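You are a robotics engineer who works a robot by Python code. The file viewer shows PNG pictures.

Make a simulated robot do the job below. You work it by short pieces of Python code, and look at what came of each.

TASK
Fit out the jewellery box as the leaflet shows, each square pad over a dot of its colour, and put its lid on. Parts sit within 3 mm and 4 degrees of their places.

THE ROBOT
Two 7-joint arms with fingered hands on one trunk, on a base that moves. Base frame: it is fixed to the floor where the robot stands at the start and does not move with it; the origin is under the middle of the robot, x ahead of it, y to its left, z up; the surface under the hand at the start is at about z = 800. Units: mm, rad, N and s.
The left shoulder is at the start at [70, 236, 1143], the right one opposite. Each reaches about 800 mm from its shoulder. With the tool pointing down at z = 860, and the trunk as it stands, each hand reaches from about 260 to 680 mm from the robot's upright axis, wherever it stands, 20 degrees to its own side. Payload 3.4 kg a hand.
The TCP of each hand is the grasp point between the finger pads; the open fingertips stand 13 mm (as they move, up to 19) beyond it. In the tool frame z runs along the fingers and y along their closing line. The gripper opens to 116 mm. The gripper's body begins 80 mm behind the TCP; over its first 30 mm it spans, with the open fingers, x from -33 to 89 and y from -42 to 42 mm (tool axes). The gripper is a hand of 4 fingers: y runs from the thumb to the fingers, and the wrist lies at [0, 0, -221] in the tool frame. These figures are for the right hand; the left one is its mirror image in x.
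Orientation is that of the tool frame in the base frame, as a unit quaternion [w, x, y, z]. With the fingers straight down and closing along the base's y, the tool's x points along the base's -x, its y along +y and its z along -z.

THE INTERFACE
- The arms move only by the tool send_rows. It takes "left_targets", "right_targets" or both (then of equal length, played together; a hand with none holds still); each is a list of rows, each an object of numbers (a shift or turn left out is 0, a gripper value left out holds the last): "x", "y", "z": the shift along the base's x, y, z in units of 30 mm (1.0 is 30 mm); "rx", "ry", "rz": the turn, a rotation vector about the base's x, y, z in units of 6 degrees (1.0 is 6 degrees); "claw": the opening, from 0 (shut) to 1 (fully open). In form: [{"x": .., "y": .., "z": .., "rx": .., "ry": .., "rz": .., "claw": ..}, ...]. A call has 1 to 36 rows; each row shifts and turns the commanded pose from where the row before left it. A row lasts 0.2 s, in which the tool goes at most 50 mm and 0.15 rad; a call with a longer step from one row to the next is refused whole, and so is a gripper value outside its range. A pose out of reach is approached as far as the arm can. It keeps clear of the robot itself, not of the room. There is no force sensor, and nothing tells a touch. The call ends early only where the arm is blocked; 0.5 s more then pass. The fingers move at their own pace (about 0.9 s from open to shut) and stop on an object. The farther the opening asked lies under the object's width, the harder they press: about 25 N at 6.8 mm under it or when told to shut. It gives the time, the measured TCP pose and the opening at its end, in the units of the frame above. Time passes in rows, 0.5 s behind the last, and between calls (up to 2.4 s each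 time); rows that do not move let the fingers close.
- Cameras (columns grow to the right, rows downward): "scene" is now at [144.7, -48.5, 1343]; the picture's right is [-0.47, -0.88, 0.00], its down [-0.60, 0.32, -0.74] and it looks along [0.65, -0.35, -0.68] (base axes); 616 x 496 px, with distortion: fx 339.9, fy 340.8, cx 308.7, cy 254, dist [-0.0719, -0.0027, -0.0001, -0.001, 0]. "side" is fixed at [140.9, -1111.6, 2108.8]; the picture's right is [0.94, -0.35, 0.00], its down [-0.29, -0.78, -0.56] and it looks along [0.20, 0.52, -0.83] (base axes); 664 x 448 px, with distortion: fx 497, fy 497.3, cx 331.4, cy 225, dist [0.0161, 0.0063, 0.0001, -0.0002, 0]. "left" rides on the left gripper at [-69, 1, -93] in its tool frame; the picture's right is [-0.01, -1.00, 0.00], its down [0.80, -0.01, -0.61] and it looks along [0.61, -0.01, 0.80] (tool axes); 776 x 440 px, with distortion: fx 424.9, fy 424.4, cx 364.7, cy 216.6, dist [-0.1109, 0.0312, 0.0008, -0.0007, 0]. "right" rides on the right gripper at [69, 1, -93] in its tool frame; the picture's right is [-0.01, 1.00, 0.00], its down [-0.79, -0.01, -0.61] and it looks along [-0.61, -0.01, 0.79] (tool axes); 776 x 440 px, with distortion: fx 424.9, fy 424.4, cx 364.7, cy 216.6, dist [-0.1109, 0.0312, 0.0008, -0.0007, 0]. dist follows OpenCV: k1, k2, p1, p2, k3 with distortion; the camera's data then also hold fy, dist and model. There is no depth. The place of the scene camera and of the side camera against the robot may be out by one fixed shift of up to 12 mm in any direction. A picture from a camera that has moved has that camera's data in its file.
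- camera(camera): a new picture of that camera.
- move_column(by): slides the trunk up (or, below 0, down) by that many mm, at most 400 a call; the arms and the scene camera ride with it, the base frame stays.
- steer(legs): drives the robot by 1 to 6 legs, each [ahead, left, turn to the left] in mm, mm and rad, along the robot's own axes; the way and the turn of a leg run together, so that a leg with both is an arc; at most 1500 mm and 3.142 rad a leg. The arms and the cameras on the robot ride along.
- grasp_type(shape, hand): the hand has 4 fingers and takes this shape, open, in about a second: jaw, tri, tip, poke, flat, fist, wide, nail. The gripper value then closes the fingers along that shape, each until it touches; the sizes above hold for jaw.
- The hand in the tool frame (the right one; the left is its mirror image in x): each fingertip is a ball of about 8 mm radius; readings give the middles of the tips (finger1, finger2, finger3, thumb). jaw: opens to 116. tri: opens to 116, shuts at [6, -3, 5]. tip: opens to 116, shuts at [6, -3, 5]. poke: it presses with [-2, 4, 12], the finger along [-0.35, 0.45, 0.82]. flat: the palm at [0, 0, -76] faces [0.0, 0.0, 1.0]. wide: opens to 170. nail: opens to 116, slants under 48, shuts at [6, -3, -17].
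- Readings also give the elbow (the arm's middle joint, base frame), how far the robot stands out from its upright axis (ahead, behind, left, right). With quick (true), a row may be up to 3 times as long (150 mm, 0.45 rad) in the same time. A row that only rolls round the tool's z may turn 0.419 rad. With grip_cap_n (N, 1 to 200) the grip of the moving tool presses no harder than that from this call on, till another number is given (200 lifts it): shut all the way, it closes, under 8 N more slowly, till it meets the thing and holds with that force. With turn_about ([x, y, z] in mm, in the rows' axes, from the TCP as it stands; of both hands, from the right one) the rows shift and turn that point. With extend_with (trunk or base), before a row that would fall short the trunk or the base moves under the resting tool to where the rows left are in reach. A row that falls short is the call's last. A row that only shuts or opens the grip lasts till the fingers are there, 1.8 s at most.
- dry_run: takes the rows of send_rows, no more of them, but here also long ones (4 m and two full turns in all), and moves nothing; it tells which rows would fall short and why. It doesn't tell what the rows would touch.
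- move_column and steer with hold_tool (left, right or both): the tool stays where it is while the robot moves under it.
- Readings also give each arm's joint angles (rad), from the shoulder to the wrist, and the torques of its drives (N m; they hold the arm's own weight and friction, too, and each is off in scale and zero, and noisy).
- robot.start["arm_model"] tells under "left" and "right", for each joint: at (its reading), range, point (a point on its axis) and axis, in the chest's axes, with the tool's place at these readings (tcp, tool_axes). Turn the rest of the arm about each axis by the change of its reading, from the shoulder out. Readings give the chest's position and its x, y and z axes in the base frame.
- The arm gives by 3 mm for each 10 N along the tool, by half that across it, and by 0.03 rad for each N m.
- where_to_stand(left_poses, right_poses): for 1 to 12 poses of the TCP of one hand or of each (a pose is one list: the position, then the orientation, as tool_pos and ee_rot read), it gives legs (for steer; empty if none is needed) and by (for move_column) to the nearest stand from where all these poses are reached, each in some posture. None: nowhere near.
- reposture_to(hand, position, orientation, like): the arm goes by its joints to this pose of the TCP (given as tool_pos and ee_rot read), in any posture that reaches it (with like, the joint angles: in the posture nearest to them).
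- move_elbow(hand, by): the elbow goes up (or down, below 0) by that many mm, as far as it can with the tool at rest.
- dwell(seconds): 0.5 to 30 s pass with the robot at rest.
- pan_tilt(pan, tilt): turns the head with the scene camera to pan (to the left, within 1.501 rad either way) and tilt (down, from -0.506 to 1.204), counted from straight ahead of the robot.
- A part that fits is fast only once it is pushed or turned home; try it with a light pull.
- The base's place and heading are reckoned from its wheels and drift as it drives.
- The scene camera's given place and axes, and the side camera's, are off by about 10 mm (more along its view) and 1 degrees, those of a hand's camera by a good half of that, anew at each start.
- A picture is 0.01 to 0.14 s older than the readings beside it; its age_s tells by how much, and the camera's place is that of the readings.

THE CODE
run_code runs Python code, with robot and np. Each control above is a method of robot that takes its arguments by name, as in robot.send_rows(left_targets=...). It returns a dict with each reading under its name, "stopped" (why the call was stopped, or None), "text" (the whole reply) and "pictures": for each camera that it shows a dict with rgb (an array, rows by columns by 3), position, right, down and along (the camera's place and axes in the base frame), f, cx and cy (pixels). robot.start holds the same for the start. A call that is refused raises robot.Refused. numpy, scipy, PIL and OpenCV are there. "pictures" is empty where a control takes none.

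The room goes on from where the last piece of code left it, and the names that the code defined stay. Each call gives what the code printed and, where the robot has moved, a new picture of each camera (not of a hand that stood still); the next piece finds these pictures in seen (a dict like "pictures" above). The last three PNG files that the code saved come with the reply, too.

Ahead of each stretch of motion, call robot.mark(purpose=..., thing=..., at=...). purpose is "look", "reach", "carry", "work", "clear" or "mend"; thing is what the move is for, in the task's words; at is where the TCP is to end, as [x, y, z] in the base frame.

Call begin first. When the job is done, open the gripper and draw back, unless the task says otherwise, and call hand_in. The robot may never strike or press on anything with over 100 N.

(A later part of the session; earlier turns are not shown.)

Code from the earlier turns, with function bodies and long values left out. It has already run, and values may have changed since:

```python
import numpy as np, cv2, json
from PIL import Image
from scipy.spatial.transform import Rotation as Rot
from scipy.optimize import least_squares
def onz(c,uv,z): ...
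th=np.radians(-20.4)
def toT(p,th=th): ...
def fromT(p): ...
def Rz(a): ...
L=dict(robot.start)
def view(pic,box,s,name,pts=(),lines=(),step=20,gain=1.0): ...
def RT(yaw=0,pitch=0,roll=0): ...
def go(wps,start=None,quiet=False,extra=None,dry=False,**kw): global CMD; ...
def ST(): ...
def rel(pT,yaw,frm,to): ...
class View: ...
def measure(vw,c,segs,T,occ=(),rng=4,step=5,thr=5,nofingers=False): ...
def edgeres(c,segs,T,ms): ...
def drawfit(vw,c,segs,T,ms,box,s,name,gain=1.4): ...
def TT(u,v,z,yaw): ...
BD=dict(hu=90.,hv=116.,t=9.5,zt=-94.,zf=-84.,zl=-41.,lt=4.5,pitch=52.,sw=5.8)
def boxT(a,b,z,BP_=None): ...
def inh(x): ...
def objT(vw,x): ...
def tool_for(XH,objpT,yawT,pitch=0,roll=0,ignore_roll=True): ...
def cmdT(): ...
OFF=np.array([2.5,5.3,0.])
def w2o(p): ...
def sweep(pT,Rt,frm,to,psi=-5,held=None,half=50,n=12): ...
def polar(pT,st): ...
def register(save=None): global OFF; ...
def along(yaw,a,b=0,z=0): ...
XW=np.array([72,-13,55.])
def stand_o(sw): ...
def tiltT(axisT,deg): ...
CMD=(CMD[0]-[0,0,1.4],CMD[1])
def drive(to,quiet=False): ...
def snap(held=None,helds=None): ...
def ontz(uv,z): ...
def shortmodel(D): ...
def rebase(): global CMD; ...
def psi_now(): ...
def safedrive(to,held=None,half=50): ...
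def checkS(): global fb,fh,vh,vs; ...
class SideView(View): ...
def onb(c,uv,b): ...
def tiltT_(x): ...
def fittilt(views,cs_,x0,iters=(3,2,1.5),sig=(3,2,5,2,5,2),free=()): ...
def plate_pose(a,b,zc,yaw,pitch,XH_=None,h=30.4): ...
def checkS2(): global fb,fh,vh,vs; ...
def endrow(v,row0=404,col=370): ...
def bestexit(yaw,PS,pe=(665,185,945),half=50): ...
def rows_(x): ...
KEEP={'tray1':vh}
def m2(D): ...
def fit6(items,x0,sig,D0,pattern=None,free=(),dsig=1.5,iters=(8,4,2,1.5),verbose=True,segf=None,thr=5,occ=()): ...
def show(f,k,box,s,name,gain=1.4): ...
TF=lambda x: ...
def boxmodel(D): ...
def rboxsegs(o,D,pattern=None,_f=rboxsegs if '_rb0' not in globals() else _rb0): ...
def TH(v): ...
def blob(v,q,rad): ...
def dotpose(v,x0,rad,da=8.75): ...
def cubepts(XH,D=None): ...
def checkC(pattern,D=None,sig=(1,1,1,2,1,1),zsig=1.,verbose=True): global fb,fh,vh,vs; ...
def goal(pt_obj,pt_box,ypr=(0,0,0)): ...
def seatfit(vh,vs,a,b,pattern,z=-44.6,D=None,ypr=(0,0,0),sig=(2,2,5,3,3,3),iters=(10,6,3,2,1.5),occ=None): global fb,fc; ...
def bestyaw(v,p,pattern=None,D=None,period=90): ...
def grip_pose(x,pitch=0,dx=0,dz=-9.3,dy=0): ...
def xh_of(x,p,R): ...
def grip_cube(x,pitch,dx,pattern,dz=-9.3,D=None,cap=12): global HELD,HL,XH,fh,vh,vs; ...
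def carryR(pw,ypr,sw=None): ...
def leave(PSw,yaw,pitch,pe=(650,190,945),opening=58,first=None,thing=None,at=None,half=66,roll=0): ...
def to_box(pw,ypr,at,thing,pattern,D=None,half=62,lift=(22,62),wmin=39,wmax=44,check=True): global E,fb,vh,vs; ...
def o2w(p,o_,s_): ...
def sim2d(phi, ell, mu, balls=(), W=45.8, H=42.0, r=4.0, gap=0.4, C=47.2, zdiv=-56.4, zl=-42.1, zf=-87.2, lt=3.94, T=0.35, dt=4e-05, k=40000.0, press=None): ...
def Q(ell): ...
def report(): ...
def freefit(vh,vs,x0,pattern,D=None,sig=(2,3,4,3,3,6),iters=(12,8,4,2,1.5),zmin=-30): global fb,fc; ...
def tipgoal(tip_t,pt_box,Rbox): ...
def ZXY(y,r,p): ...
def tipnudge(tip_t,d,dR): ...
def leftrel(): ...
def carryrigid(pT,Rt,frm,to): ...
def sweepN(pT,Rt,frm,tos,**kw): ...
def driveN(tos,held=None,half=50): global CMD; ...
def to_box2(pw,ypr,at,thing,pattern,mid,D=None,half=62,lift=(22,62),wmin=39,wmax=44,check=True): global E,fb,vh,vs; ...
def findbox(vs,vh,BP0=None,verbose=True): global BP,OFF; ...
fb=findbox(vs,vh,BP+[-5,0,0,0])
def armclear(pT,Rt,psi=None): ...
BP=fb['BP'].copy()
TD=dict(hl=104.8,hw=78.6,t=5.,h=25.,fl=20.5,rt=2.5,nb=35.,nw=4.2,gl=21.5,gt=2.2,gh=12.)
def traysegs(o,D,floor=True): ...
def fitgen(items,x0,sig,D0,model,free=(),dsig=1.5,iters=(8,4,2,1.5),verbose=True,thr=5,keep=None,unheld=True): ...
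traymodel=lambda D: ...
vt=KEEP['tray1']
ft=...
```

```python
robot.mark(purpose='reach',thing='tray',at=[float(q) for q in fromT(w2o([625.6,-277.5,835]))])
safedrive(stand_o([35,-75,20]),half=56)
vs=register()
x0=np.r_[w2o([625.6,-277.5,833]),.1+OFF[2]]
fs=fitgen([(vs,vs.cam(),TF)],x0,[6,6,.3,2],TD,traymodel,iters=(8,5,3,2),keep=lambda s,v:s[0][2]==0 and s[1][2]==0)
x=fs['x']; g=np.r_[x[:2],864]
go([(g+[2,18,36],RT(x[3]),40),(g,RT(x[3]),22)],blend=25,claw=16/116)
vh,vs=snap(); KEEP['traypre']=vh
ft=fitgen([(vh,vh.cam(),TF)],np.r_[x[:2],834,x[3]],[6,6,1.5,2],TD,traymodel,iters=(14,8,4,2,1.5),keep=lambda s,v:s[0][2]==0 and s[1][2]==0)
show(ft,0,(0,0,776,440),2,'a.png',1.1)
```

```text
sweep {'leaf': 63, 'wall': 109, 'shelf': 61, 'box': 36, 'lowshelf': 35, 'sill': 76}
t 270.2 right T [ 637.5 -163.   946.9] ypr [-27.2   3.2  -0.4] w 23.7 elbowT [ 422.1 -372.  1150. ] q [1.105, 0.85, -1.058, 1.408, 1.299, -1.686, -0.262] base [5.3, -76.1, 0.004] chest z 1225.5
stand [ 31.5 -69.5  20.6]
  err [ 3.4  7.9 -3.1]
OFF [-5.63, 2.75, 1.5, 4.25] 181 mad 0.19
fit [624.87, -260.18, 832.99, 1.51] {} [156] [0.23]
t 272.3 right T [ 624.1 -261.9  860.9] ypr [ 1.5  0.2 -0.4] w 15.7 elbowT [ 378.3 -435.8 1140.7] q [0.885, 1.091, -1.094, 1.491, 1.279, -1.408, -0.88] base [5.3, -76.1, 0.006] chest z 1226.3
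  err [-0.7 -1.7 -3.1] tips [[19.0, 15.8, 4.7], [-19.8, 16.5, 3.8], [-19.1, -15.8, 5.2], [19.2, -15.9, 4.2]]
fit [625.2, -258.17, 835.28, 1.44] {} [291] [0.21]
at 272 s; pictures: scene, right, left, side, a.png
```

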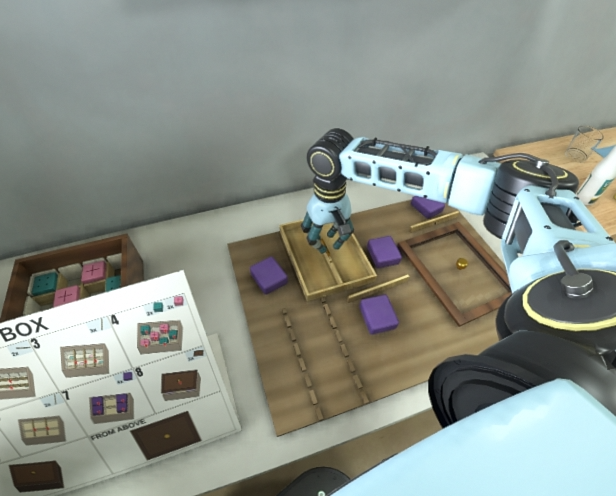

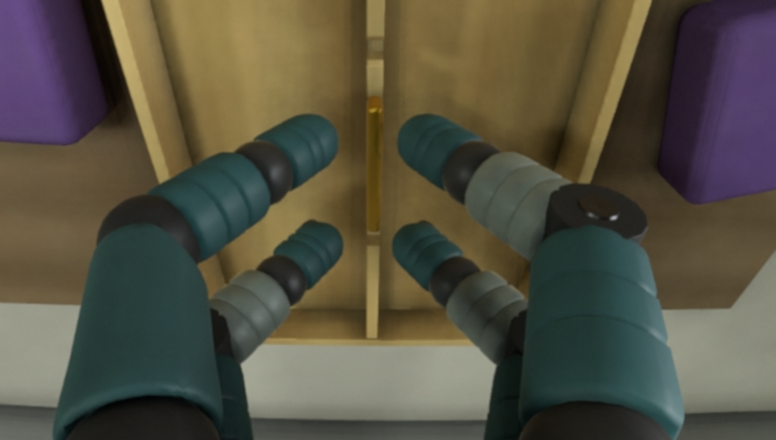

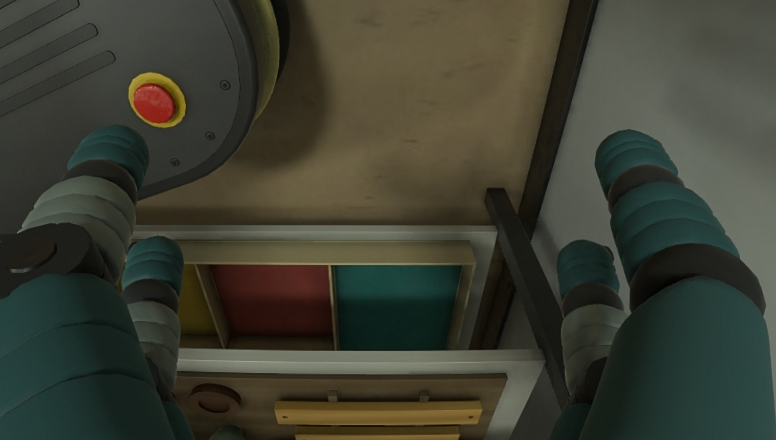

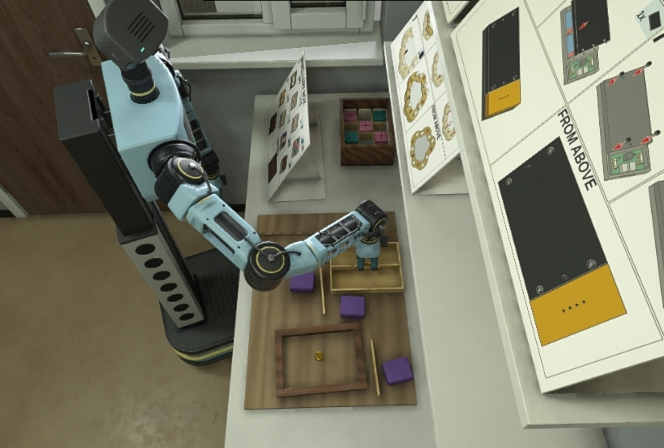

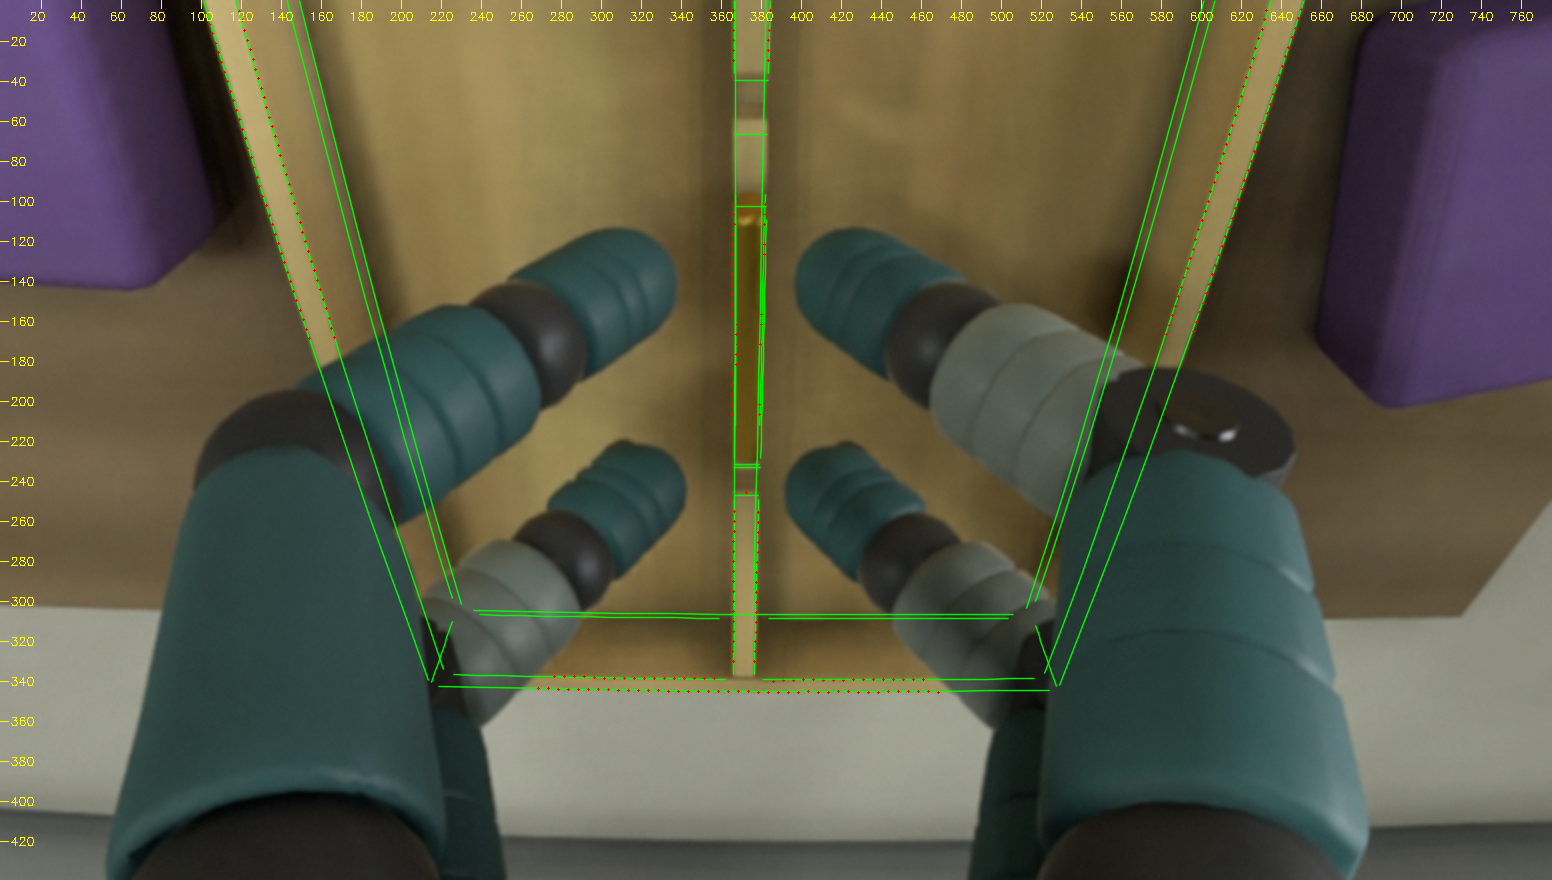

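```python
c=vh.cam(); x=ft['x']; Rm,tm=TT(*x)
prof=vh.im[:,372:378].mean((1,2)); 
def rowedges(v,col0,col1,r0,r1,thr=3):
    pr=v.im[r0:r1,col0:col1].mean(1); g=np.linalg.norm(pr[2:]-pr[:-2],axis=1); out=[]
    for i in range(1,len(g)-1):
        if g[i]>thr and g[i]>=g[i-1] and g[i]>g[i+1]: out.append((round(r0+1+i+.5*(g[i-1]-g[i+1])/(g[i-1]-2*g[i]+g[i+1]),1),round(float((pr[i+2]-pr[i]).sum()))))
    return out
for r_,m in rowedges(vh,371,377,20,125,6)+rowedges(vh,369,375,220,360,6):
    print(r_,m,[((onz(c,[(374,r_)],x[2]+dz)-tm)@Rm)[0].round(1) for dz in(0,10,-10)])
view(vh.pic,(340,20,410,130),8,'a.png',gain=1.3,step=10); view(vh.pic,(340,210,410,280),8,'b.png',gain=1.3,step=10);
```

```text
36.0 -53 [np.float64(-41.0), np.float64(-43.5), np.float64(-38.6)]
40.1 22 [np.float64(-39.9), np.float64(-42.4), np.float64(-37.4)]
50.2 -16 [np.float64(-36.9), np.float64(-39.7), np.float64(-34.2)]
59.3 67 [np.float64(-34.2), np.float64(-37.2), np.float64(-31.3)]
67.2 -18 [np.float64(-31.8), np.float64(-35.0), np.float64(-28.7)]
91.4 -21 [np.float64(-24.2), np.float64(-27.9), np.float64(-20.5)]
95.2 -42 [np.float64(-23.0), np.float64(-26.8), np.float64(-19.1)]
107.8 75 [np.float64(-18.8), np.float64(-22.9), np.float64(-14.6)]
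111.8 -100 [np.float64(-17.4), np.float64(-21.7), np.float64(-13.1)]
231.2 59 [np.float64(31.7), np.float64(23.6), np.float64(39.8)]
234.4 -46 [np.float64(33.3), np.float64(25.1), np.float64(41.6)]
245.2 59 [np.float64(38.9), np.float64(30.2), np.float64(47.6)]
337.2 -72 [np.float64(98.0), np.float64(84.7), np.float64(111.3)]
340.0 56 [np.float64(100.3), np.float64(86.8), np.float64(113.7)]
345.3 50 [np.float64(104.6), np.float64(90.8), np.float64(118.4)]
at 272 s; pictures: a.png, b.png
```

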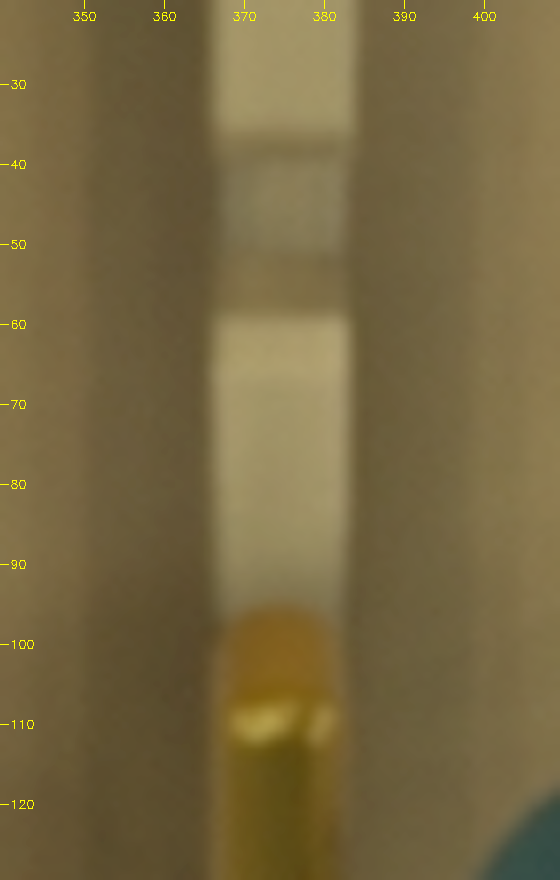

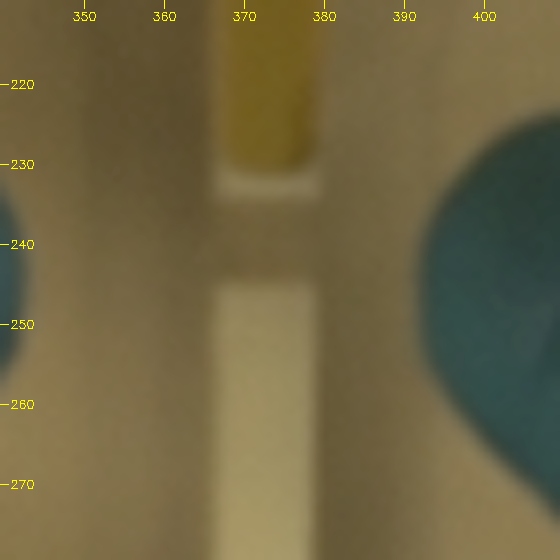

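```python
x=ft['x'].copy(); x[:3]+=along(x[3],.9,0,-.5)
g=x[:3]+along(x[3],0,-.3,1.8)
go([(g+[0,0,16],RT(x[3])),(g,RT(x[3]))],v=9,blend=3,extra=[{'x':0.},{'claw':0.}],grip_cap_n=200)
XH=xh_of(x,g,RT(x[3])); print(XH)
HELD=((-106,-80,0),(106,80,28)),((-107,-81,-1),(107,81,29))
vh,vs=snap(*HELD); KEEP['traygrip']=vh
TD.update(nb=37.2,nw=4.6,gl=23.5)
def traymodel(D):
    S,occ=traysegs(None,D); nb,rt=D['nb'],D['rt']
    S=[s for s in S if not(abs(abs(s[0][0])-nb)<5 and s[0][0]==s[1][0])]
    for rep in range(3):
        for s in(1,-1): S.append(((s*nb+2.8,-rt,-2),(s*nb+2.8,rt,-2),(1,0,0)))
    return S,occ
topk=lambda s,v:(s[0][2]==0 and s[1][2]==0) or s[0][2]==-2
fh=fitgen([(vh,vh.cam(),TH(vh))],XH,[3,2,2,2,.5,1],TD,traymodel,iters=(8,4,2,1.5),keep=topk)
show(fh,0,(0,0,776,440),2,'a.png',1.1); print(L['right_joint torques'])
```

```text
t 275.0 right T [ 626.3 -259.5  833.3] ypr [ 1.3  0.3 -0.3] w 2.0 elbowT [ 382.5 -426.6 1127.8] q [0.855, 1.047, -1.11, 1.429, 1.253, -1.356, -0.892] base [5.3, -76.1, 0.006] chest z 1226.2
  err [ 0.2 -1.  -3.3] tips [[19.0, 6.8, 4.6], [-19.3, 6.7, 3.7], [-18.9, -7.6, 4.0], [19.5, -7.4, 3.7]]
[ 0.   0.3  1.8 -0.   0.   0. ]
fit [1.66, 0.14, 1.16, 0.39, -0.2, 0.25] {} [305] [0.23]
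[7.28, 4.68, 5.42, 1.43, -0.01, -0.01, 0.02]
at 275 s; pictures: scene, right, side, a.png
```

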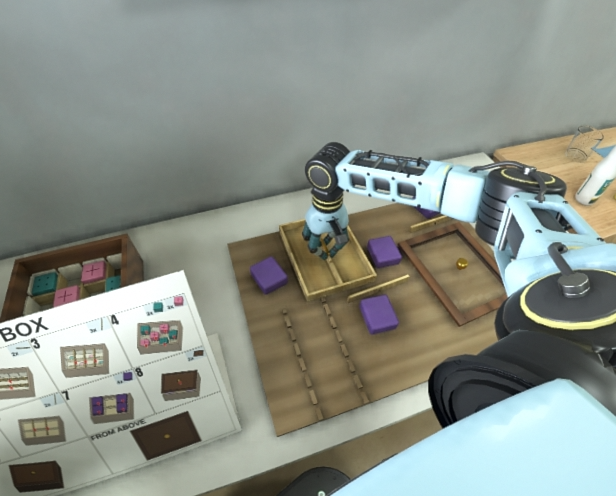

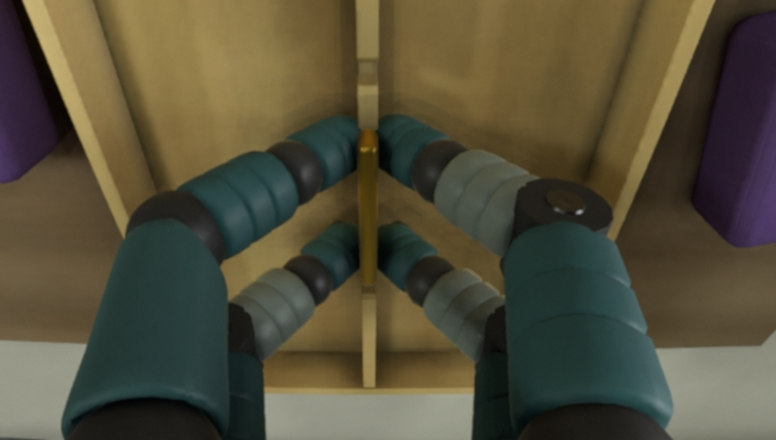

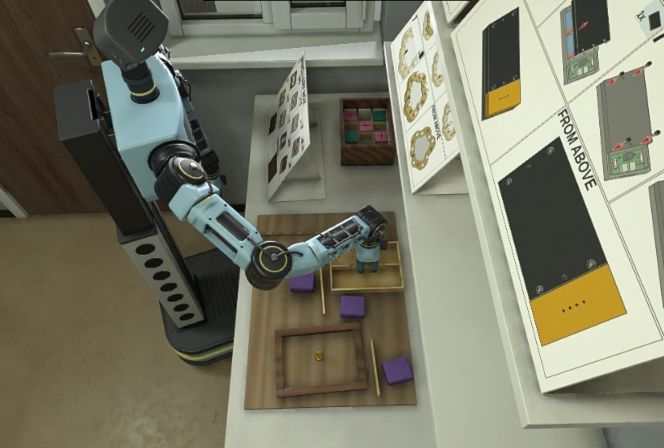

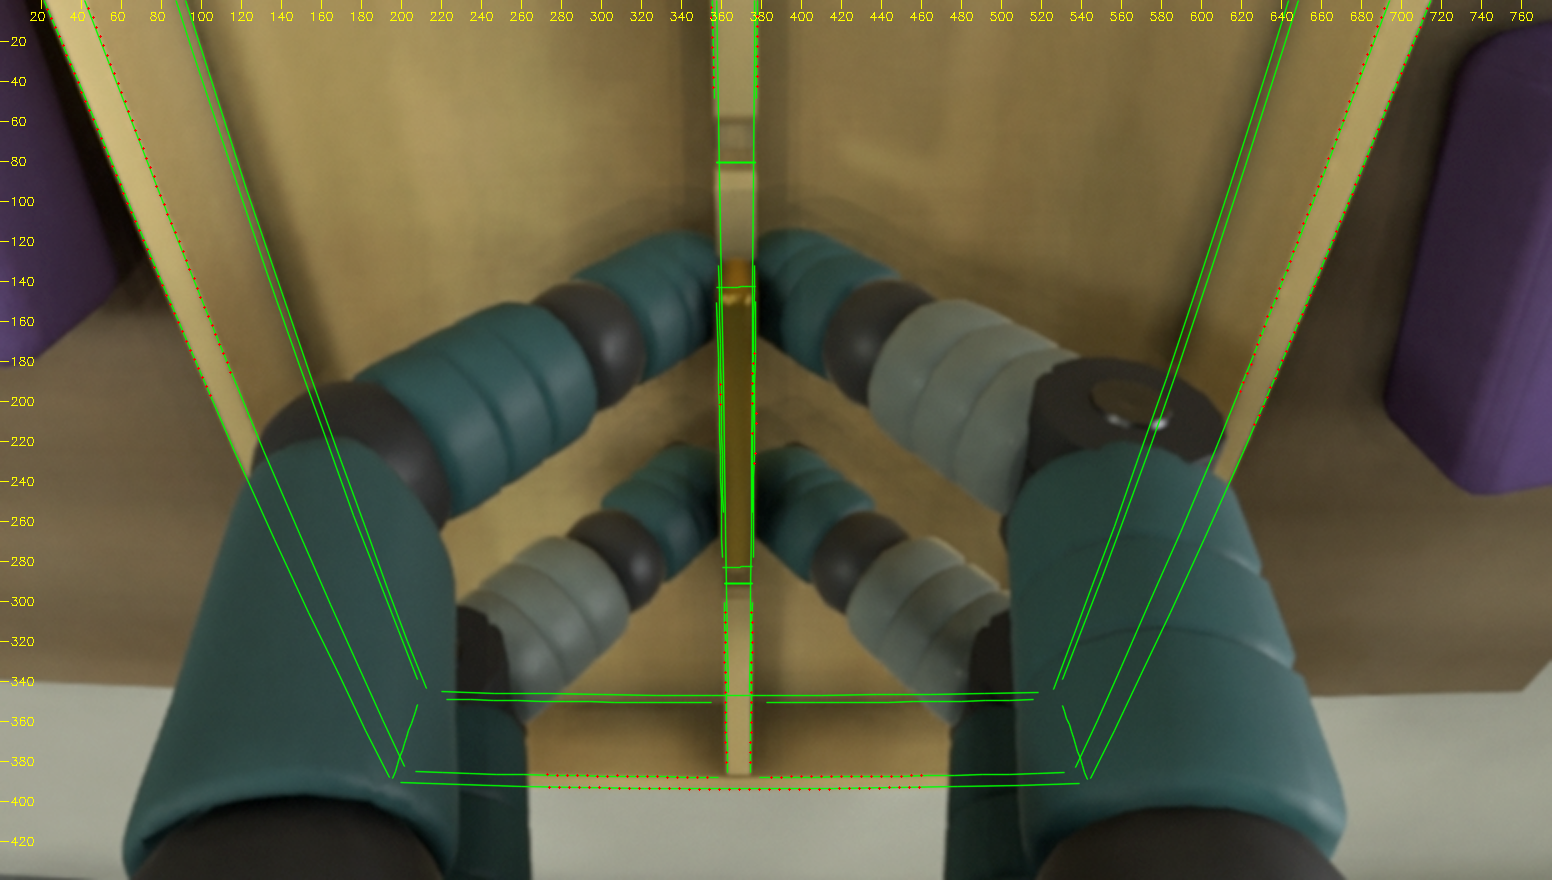

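```python
TD.update(ns=2.8,nd=2.)
def traymodel(D):
    S,occ=traysegs(None,D); nb,rt,nw,ns,nd=[D[k] for k in('nb','rt','nw','ns','nd')]; il=D['hl']-D['t']; fl=D['fl']
    S=[s for s in S if not(abs(abs(s[0][0])-nb)<6 and s[0][0]==s[1][0])]
    occ=occ[:5]+[occ[6]]+[((a,-rt,-fl),(b,rt,0)) for a,b in[(-il,-nb-nw),(-nb+nw,nb-nw),(nb+nw,il)]]
    for rep in range(3):
        for s in(1,-1):
            S.append(((s*nb+ns,-rt,-nd),(s*nb+ns,rt,-nd),(1,0,0))); S.append(((s*nb-nw,-rt,0),(s*nb-nw,rt,0),(-1,0,0)))
    return S,occ
topk=lambda s,v:(s[0][2]>-4 and s[1][2]>-4 and s[0][2]<1 and not(abs(s[0][0])<24 and abs(s[1][0])<24)) and (v.kind=='hand' or s[0][0]!=s[1][0] or abs(s[0][0])>60)
v_a,v_b,v_c=KEEP['tray1'],KEEP['traypre'],KEEP['traygrip']
def T6(k): return lambda x:(Rz(th)@Rot.from_euler('ZYX',x[6*k+3:6*k+6],degrees=True).as_matrix(),fromT(x[6*k:6*k+3]))
x0=np.r_[620.4,-278.4,833.9,.14,0,0, 626,-258.2,835,1.44,0,0, 625.5,-258.2,835,1.8,0,0]
nosn=lambda s,v:topk(s,v) and not(v is v_a and abs(s[0][0])<60 and s[0][0]==s[1][0])
fj=fitgen([(v,v.cam(),T6(k)) for k,v in enumerate((v_a,v_b,v_c))],x0,[4,4,1.5,2,.25,.25]*3,TD,traymodel,free=('hl','t','rt','nb','nw','nd'),dsig=1.,iters=(5,4,2,1.5),keep=nosn)
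show(fj,2,(300,40,440,420),4,'a.png',1.2)
TD.update(fj['D'])
fh=fitgen([(vh,vh.cam(),TH(vh))],[.5,.1,1.5,.4,0,.2],[3,2,2,2,.3,1],TD,traymodel,iters=(4,2,1.5),keep=topk)
```

```text
fit [620.18, -278.26, 834.13, 0.16, -0.11, 0.04, 625.41, -258.21, 835.35, 1.48, 0.03, 0.09, 624.97, -258.34, 835.42, 1.75, 0.16, -0.14] {'hl': 104.44, 't': 4.99, 'rt': 2.53, 'nb': 36.92, 'nw': 4.32, 'nd': 1.22} [280, 278, 317] [0.13, 0.09, 0.1]
fit [1.13, 0.15, 1.16, 0.37, -0.1, 0.23] {} [317] [0.1]
at 275 s; pictures: a.png
```

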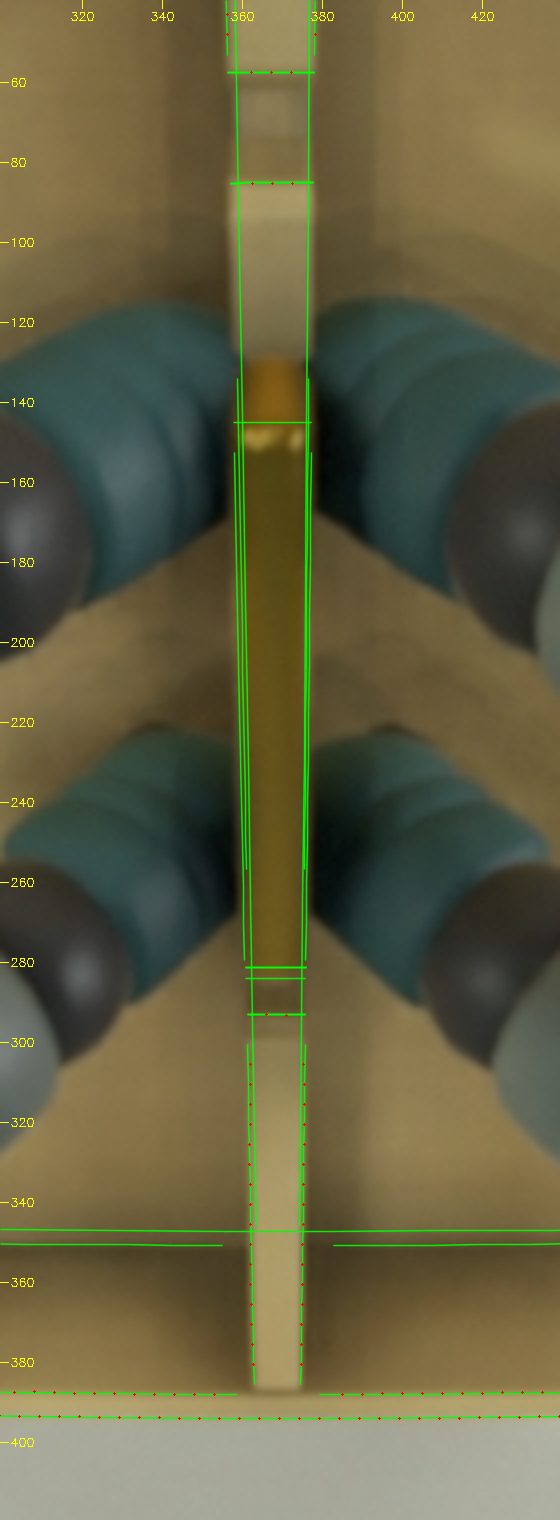

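```python
XH=fh['x'].copy(); Ri,ti=inh(XH)
HL=[tuple(Ri@[sx*104.5,sy*78.7,z]+ti) for sx in(1,0,-1) for sy in(1,0,-1) for z in(0,-25)]
for pw in[(652,242,946),(640,215,946),(625,200,946),(615,190,946),(610,170,946)]:
    pc,Rc=carryR(pw,(89.3,0,0)); print(pw,pc,polar(pc,ST()),sweep(pc,Rc,ST(),stand_o(XW),psi=psi_now(),held=HL,half=50,n=25),sweepN(pc,Rc,ST(),[stand_o([35,-50,38]),stand_o(XW)],psi=psi_now(),held=HL,half=50))
```

```text
(652, 242, 946) [ 654.4 -185.2  946. ] (484, -11) {'leaf': 85, 'wall': 48, 'shelf': 63, 'box': 17, 'lowshelf': 37, 'sill': 73} {'leaf': 85, 'wall': 60, 'shelf': 63, 'box': 17, 'lowshelf': 39, 'sill': 74}
(640, 215, 946) [ 629.3 -200.8  946. ] (456, -12) {'leaf': 82, 'wall': 70, 'shelf': 63, 'box': 17, 'lowshelf': 37, 'sill': 73} {'leaf': 82, 'wall': 83, 'shelf': 63, 'box': 17, 'lowshelf': 39, 'sill': 74}
(625, 200, 946) [ 608.5 -204.7  946. ] (435, -13) {'leaf': 68, 'wall': 89, 'shelf': 64, 'box': 18, 'lowshelf': 37, 'sill': 73} {'leaf': 68, 'wall': 103, 'shelf': 64, 'box': 18, 'lowshelf': 39, 'sill': 74}
(615, 190, 946) [ 594.6 -207.3  946. ] (421, -13) {'leaf': 59, 'wall': 102, 'shelf': 64, 'box': 18, 'lowshelf': 37, 'sill': 73} {'leaf': 59, 'wall': 117, 'shelf': 64, 'box': 18, 'lowshelf': 39, 'sill': 74}
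(610, 170, 946) [ 579.2 -221.1  946. ] (404, -14) {'leaf': 55, 'wall': 114, 'shelf': 66, 'box': 18, 'lowshelf': 37, 'sill': 73} {'leaf': 55, 'wall': 130, 'shelf': 66, 'box': 18, 'lowshelf': 39, 'sill': 74}
at 275 s; pictures: none, as the robot has not moved
```

```python
pc,Rc=carryR((617,197,946),(89.3,0,0))
robot.mark(purpose='carry',thing='tray',at=[float(q) for q in fromT(w2o([652.5,242,883]))])
p=cmdT()
go([(p+[0,0,20],None,12),(p+[-1,2,62],None,26),(pc,Rc,34)],blend=22,w=.11)
v0,_=snap(*HELD); fh=fitgen([(v0,v0.cam(),TH(v0))],XH,[3,2,2,2,1,2],TD,traymodel,iters=(6,4,2,1.5),keep=topk)
assert abs(fh['x'][5])<3 and abs(fh['x'][4])<3
safedrive(stand_o(XW),held=HL)
vh,vs=snap(*HELD); fb=findbox(vs,View(vh.pic,L,held=HELD[0]))
drawfit(vh,fb['cams'][1],fb['S'],TT(*fb['BP']),fb['MS'][1],(0,0,776,440),2,'a.png',1.6)
drawfit(vs,fb['cams'][0],fb['S'],TT(*fb['BP']),fb['MS'][0],(200,150,400,290),6,'b.png',1.4);
```

```text
t 278.2 right T [ 600.4 -204.2  943.2] ypr [55.2  0.3 -0.2] w 2.0 elbowT [ 395.8 -429.2 1162.7] q [1.056, 1.082, -1.105, 1.7, 1.333, -1.607, -1.607] base [5.3, -76.1, 0.006] chest z 1225.5
  err [ 0.3 -1.5 -2.8] tips [[19.1, 6.7, 3.8], [-19.3, 6.7, 3.7], [-18.9, -7.6, 4.0], [19.5, -7.4, 3.7]]
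fit [1.08, 0.2, 1.18, 0.31, -0.04, -0.56] {} [313] [0.25]
sweep {'leaf': 61, 'wall': 98, 'shelf': 65, 'box': 18, 'lowshelf': 37, 'sill': 73}
t 280.3 right T [610.9 204.8 943.5] ypr [90.   0.2 -0.3] w 2.0 elbowT [ 569.1  -97.5 1163.3] q [1.056, 1.084, -1.105, 1.703, 1.335, -1.607, -1.606] base [60.3, -34.3, 0.619] chest z 1224.1
stand [ 68.5 -11.1  55.9]
  err [ 0.7 -2.3 -2.5]
[645.1, 264.5, 897.8, 0.7] [33, 44]; [642.0, 263.6, 897.8, 0.7] [36, 0]; [645.1, 264.6, 897.8, 0.7] [37, 44]; [645.1, 264.6, 897.8, 0.7] [37, 44]; [642.0, 263.6, 897.8, 0.7] [36, 0]; [666.9, 251.8, 897.7, 15.1] [10, 2]; [641.9, 263.7, 897.8, 0.7] [35, 0]; [645.1, 264.6, 897.8, 0.7] [37, 44]; [645.1, 264.6, 897.8, 0.7] [37, 44]; 
box [645.1 264.6 897.8   0.7] [-0.7  8.3  1.4]
at 280 s; pictures: scene, right, left, side, a.png, b.png
```

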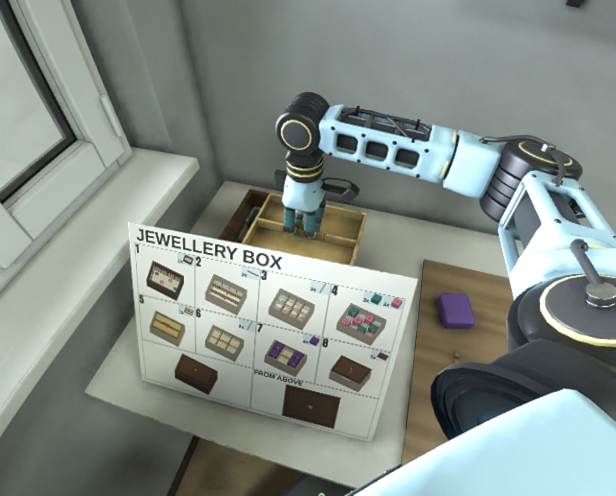

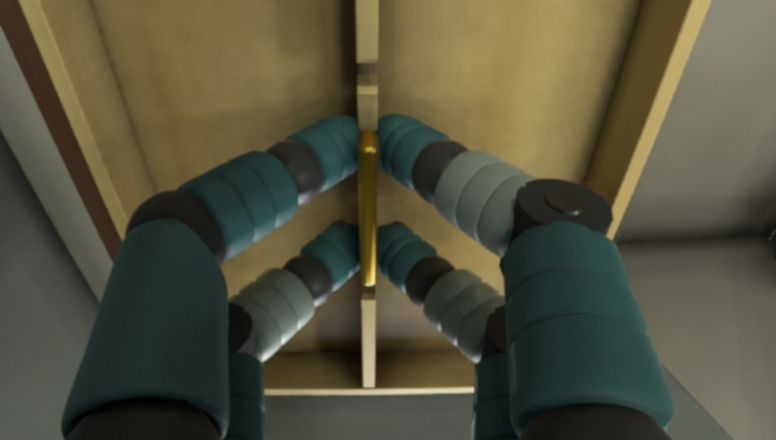

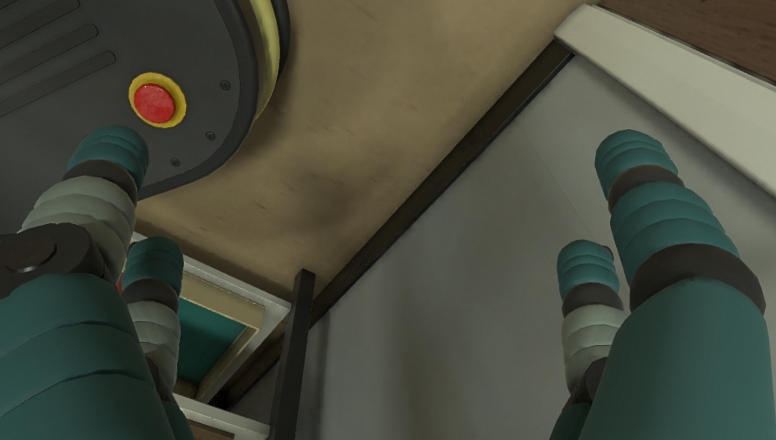

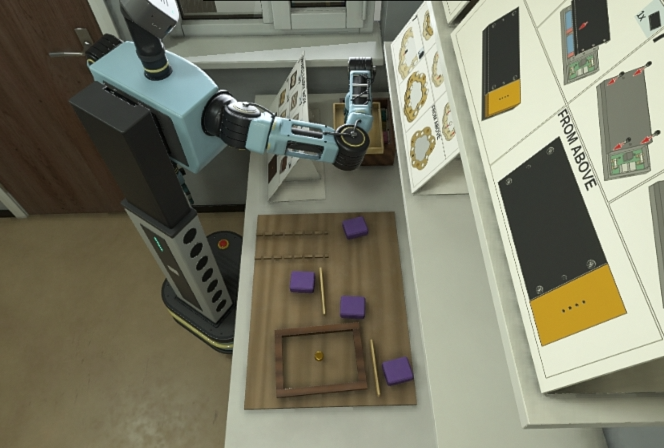

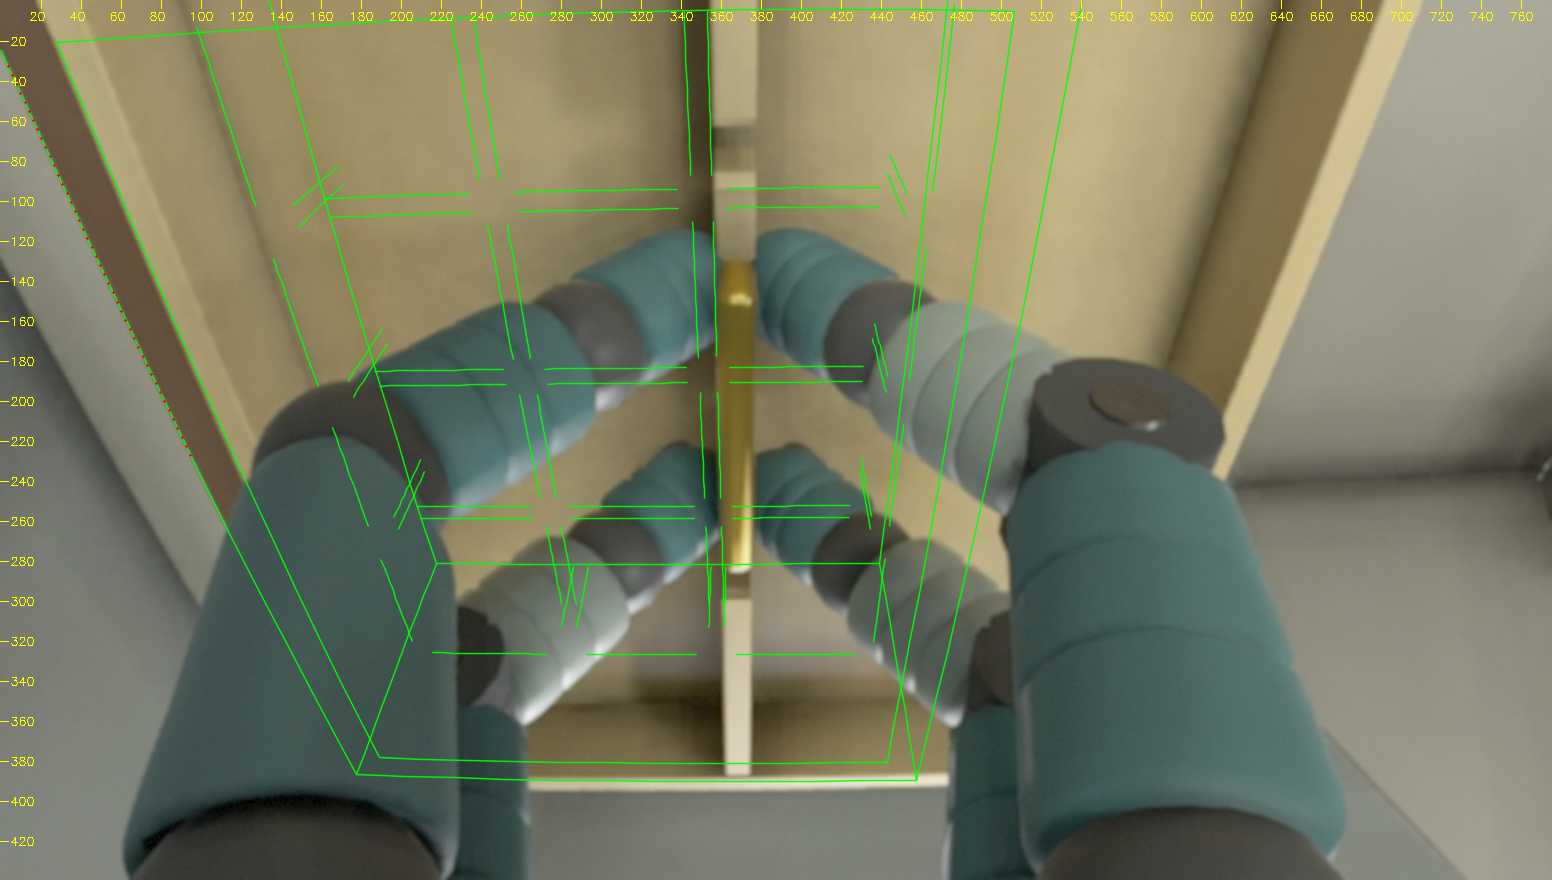

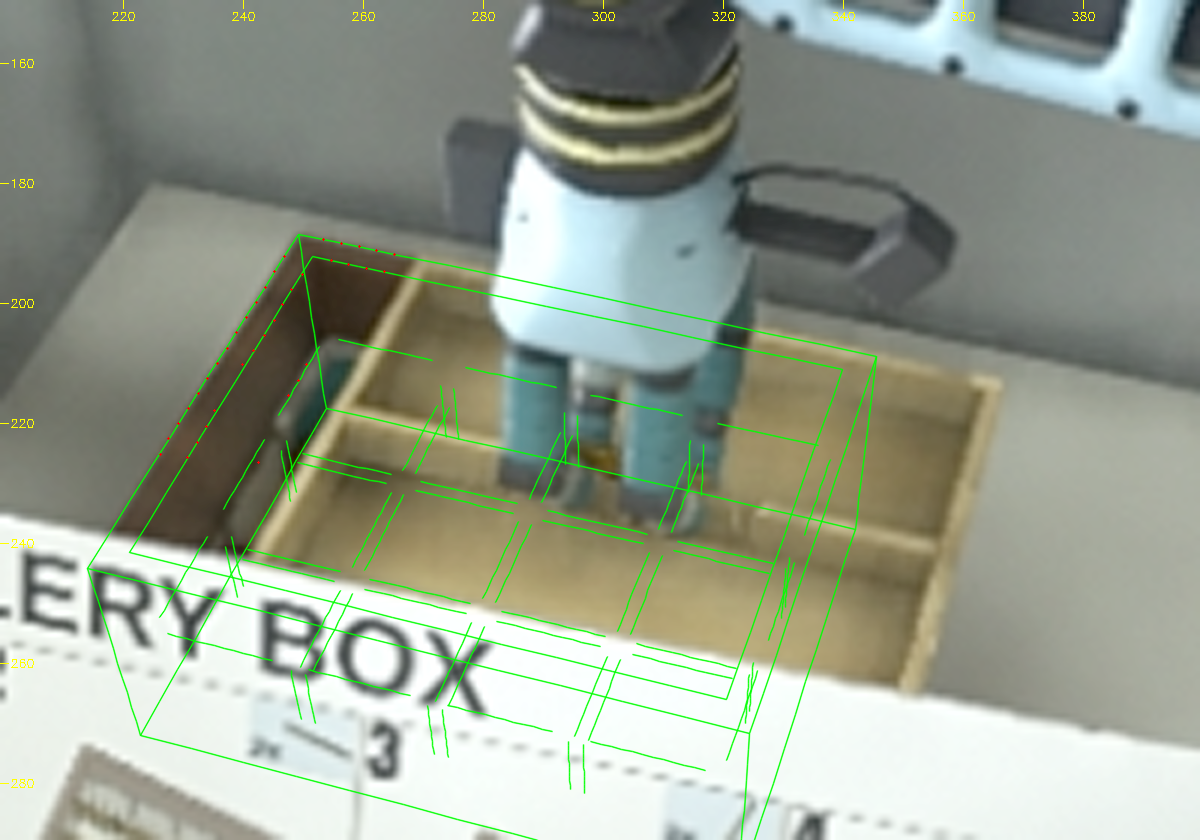

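```python
ZB=901.0   # rim height in the commanded frame
rimk=lambda s,v:True
def headrel(n=3,save=None,verbose=True,BP0=None):
    """tray/lid against the box in the head picture; heights taken as known"""
    out=[]; BP0=BP if BP0 is None else BP0
    for k in range(n):
        vh_,vs_=snap(*HELD); vs_.p=CMD[0].copy(); c=vs_.cam(); Ro,to=objT(vs_,XH); dz=np.array([0,0,-2.7])
        Tf=lambda x:(Rz(np.radians(x[2]))@Ro,to+dz+fromT([x[0],x[1],0]))
        f1_=fitgen([(vs_,c,Tf)],[0,0,0],[6,6,1],HD,hmodel,iters=(8,5,3,2),keep=hkeep,verbose=False)
        vs_.p=CMD[0]+dz+fromT([f1_['x'][0],f1_['x'][1],0])
        Tb=lambda x:TT(x[0],x[1],ZB-2.7,x[2])
        f2_=fitgen([(vs_,c,Tb)],[BP0[0]+f1_['x'][0],BP0[1]+f1_['x'][1],BP0[3]],[6,6,.6],BD,boxmodel,iters=(6,4,2.5,2),unheld=False,verbose=False,keep=lambda s,v:s[0][2]==0 or s[0][2]<-90)
        out.append(np.r_[f2_['x'][:2]-f1_['x'][:2],f2_['x'][2]-f1_['x'][2],f1_['x'],len(f1_['MS'][0]),len(f2_['MS'][0])])
    out=np.array(out)
    if verbose: print('box in the commanded frame',out[:,:3].round(2).tolist(),'held offset',out[:,3:].mean(0).round(2).tolist())
    if save:
        a_=drawfit(vs_,c,[f1_['S'][0][i] for i in sorted({m[0] for m in f1_['MS'][0]})],Tf(f1_['x']),f1_['MS'][0],(200,150,400,290),6,None,1.4)
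        b_=drawfit(vs_,c,[f2_['S'][0][i] for i in sorted({m[0] for m in f2_['MS'][0]})],Tb(f2_['x']),f2_['MS'][0],(200,150,400,290),6,None,1.4); Image.fromarray(np.vstack([a_,b_])).save(save)
    return out[:,:3].mean(0)
HD=TD; hmodel=traymodel; hkeep=lambda s,v:s[0][2]==0 and s[1][2]==0 and (abs(s[0][0])>60 or abs(s[1][0])>60)
fh=fitgen([(vh,vh.cam(),TH(vh))],XH,[1,2,1,2,1,2],TD,traymodel,iters=(6,4,2,1.5),keep=topk); XH=fh['x'].copy()
hr=headrel(save='a.png')
vh,vs=snap(*HELD)
fq=fitgen([(vh,vh.cam(),lambda x:TT(x[0],BP[1],ZB,x[1]))],[BP[0]-2,BP[3]],[5,2],BD,boxmodel,iters=(10,4,2),unheld=False); print(toT(vh.p),cmdT())
```

```text
fit [1.01, 0.04, 1.11, 0.33, -0.13, -0.5] {} [311] [0.14]
box in the commanded frame [[644.87, 264.46, 0.75], [644.88, 264.46, 0.76], [645.01, 264.46, 0.75]] held offset [-3.57, -1.32, -0.06, 76.33, 30.67]
fit [644.51, 0.72] {} [44] [0.02]
[610.9 204.8 946. ] [610.9 204.8 946. ]
at 280 s; pictures: a.png
```

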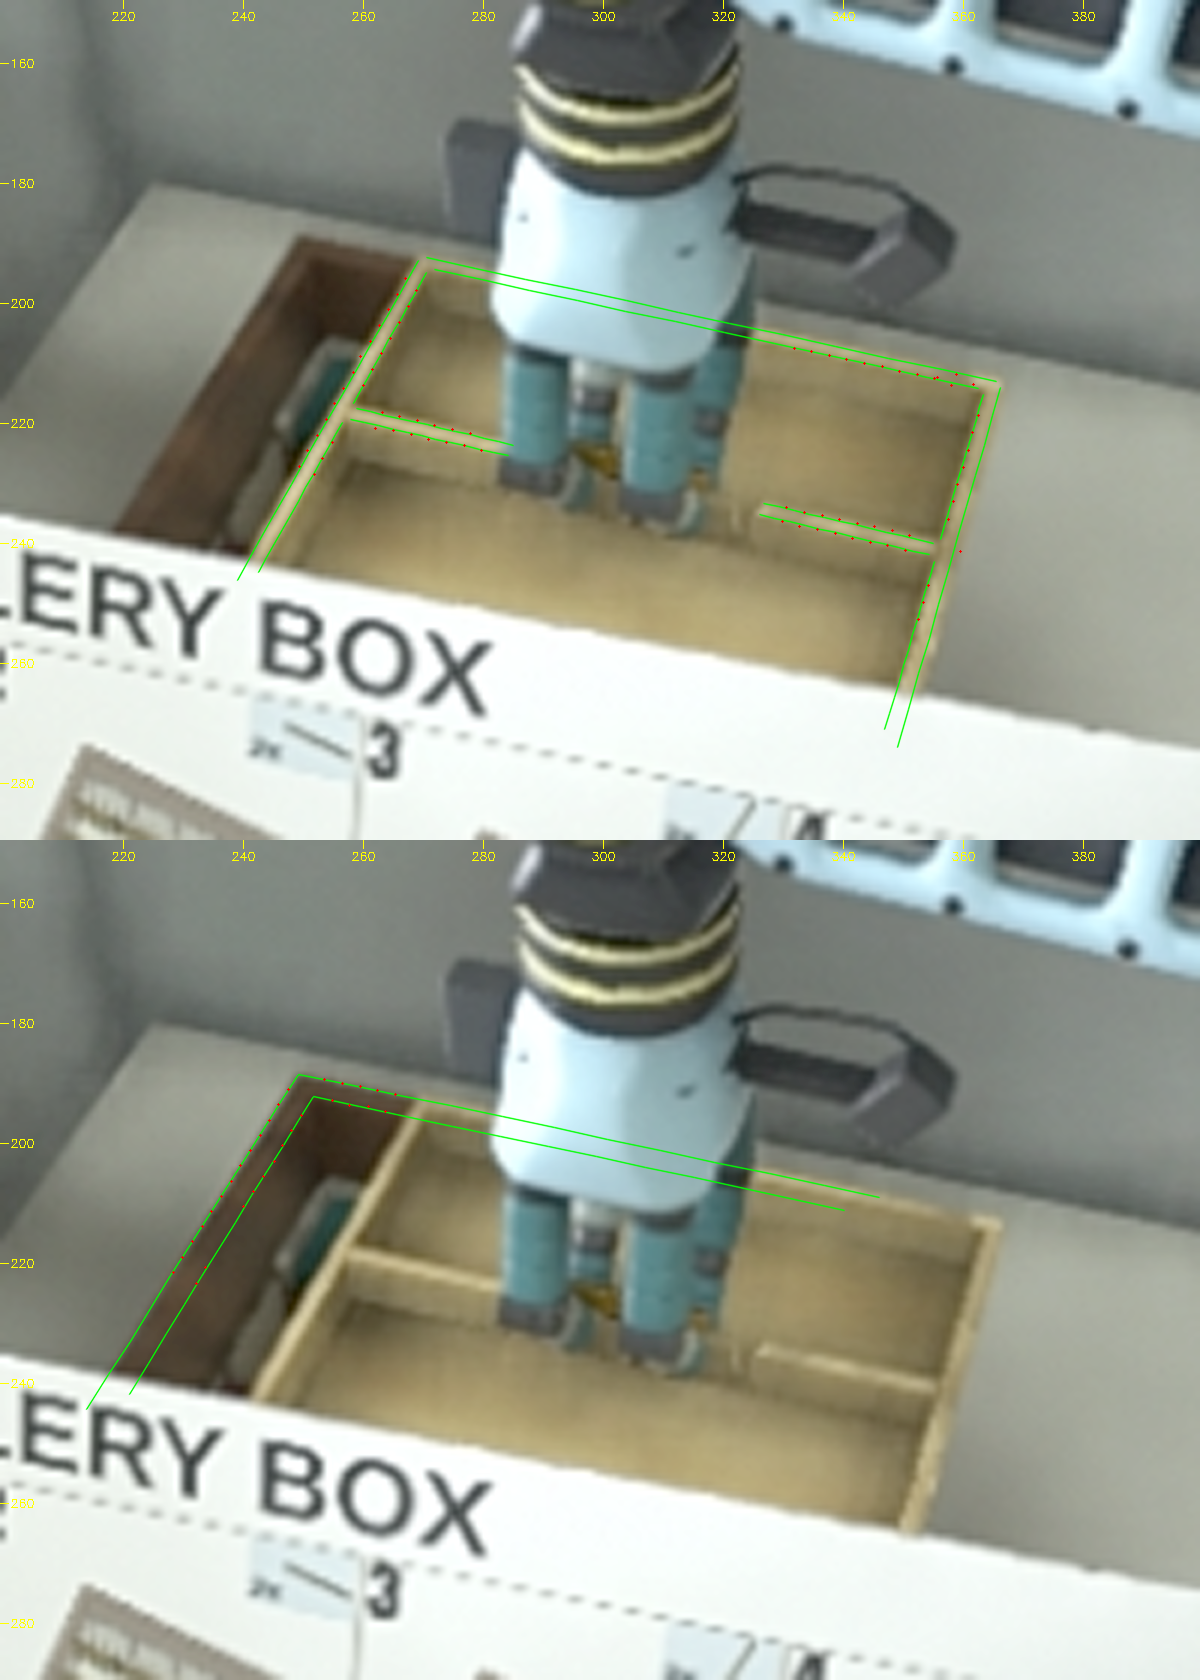

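```python
BP=np.array([644.9,264.7,ZB,.73])
def held_pose(a,b,zb,yaw,pitch,roll,h):
    Ro=Rot.from_euler('ZYX',[BP[3]+yaw,pitch,roll],degrees=True).as_matrix()
    return tool_for(XH,boxT(a,b,zb)+Ro@[0,0,h],BP[3]+yaw,pitch,roll,ignore_roll=False)
traypose=lambda a,b,zb,pitch,roll:held_pose(a,b,zb,90,pitch,roll,25.)
print(armclear(*traypose(0,0,-42,0,0)),armclear(*traypose(0,0,3,3,3)))
go([traypose(-4,-5,16,2.5,2.5)+(22,),traypose(-2.5,-2.5,4,3,3)+(8,)],blend=6)
vh,vs=snap(*HELD); fh=fitgen([(vh,vh.cam(),TH(vh))],XH,[1,2,1,2,1,2],TD,traymodel,iters=(6,4,2,1.5),keep=topk)
hr=headrel(save='a.png'); print(L['right_joint torques'])
```

```text
(array([ 555.,  -23., 1141.]), {'leaf': 51, 'wall': 144, 'shelf': 107}) (array([ 557.,   -8., 1163.]), {'leaf': 64, 'wall': 131, 'shelf': 88})
t 282.0 right T [644.1 265.8 927.5] ypr [90.4  3.3  3.1] w 2.3 elbowT [ 559.3  -12.7 1150. ] q [1.162, 0.773, -1.133, 1.201, 1.29, -1.663, -1.81] base [60.3, -34.3, 0.619] chest z 1224.8
  err [ 0.3  1.2 -3.5] tips [[19.1, 6.7, 3.8], [-19.3, 6.7, 3.7], [-18.9, -7.6, 4.0], [19.5, -7.4, 3.7]]
fit [0.92, -0.07, 1.15, 0.45, -0.12, -0.39] {} [310] [0.18]
box in the commanded frame [[644.39, 264.82, 0.42], [644.33, 264.84, 0.44], [644.36, 264.86, 0.44]] held offset [-3.09, -1.1, 0.23, 77.0, 26.0]
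[9.4, 1.62, 5.04, 1.25, -0.04, -0.04, -0.04]
at 282 s; pictures: scene, right, side, a.png
```

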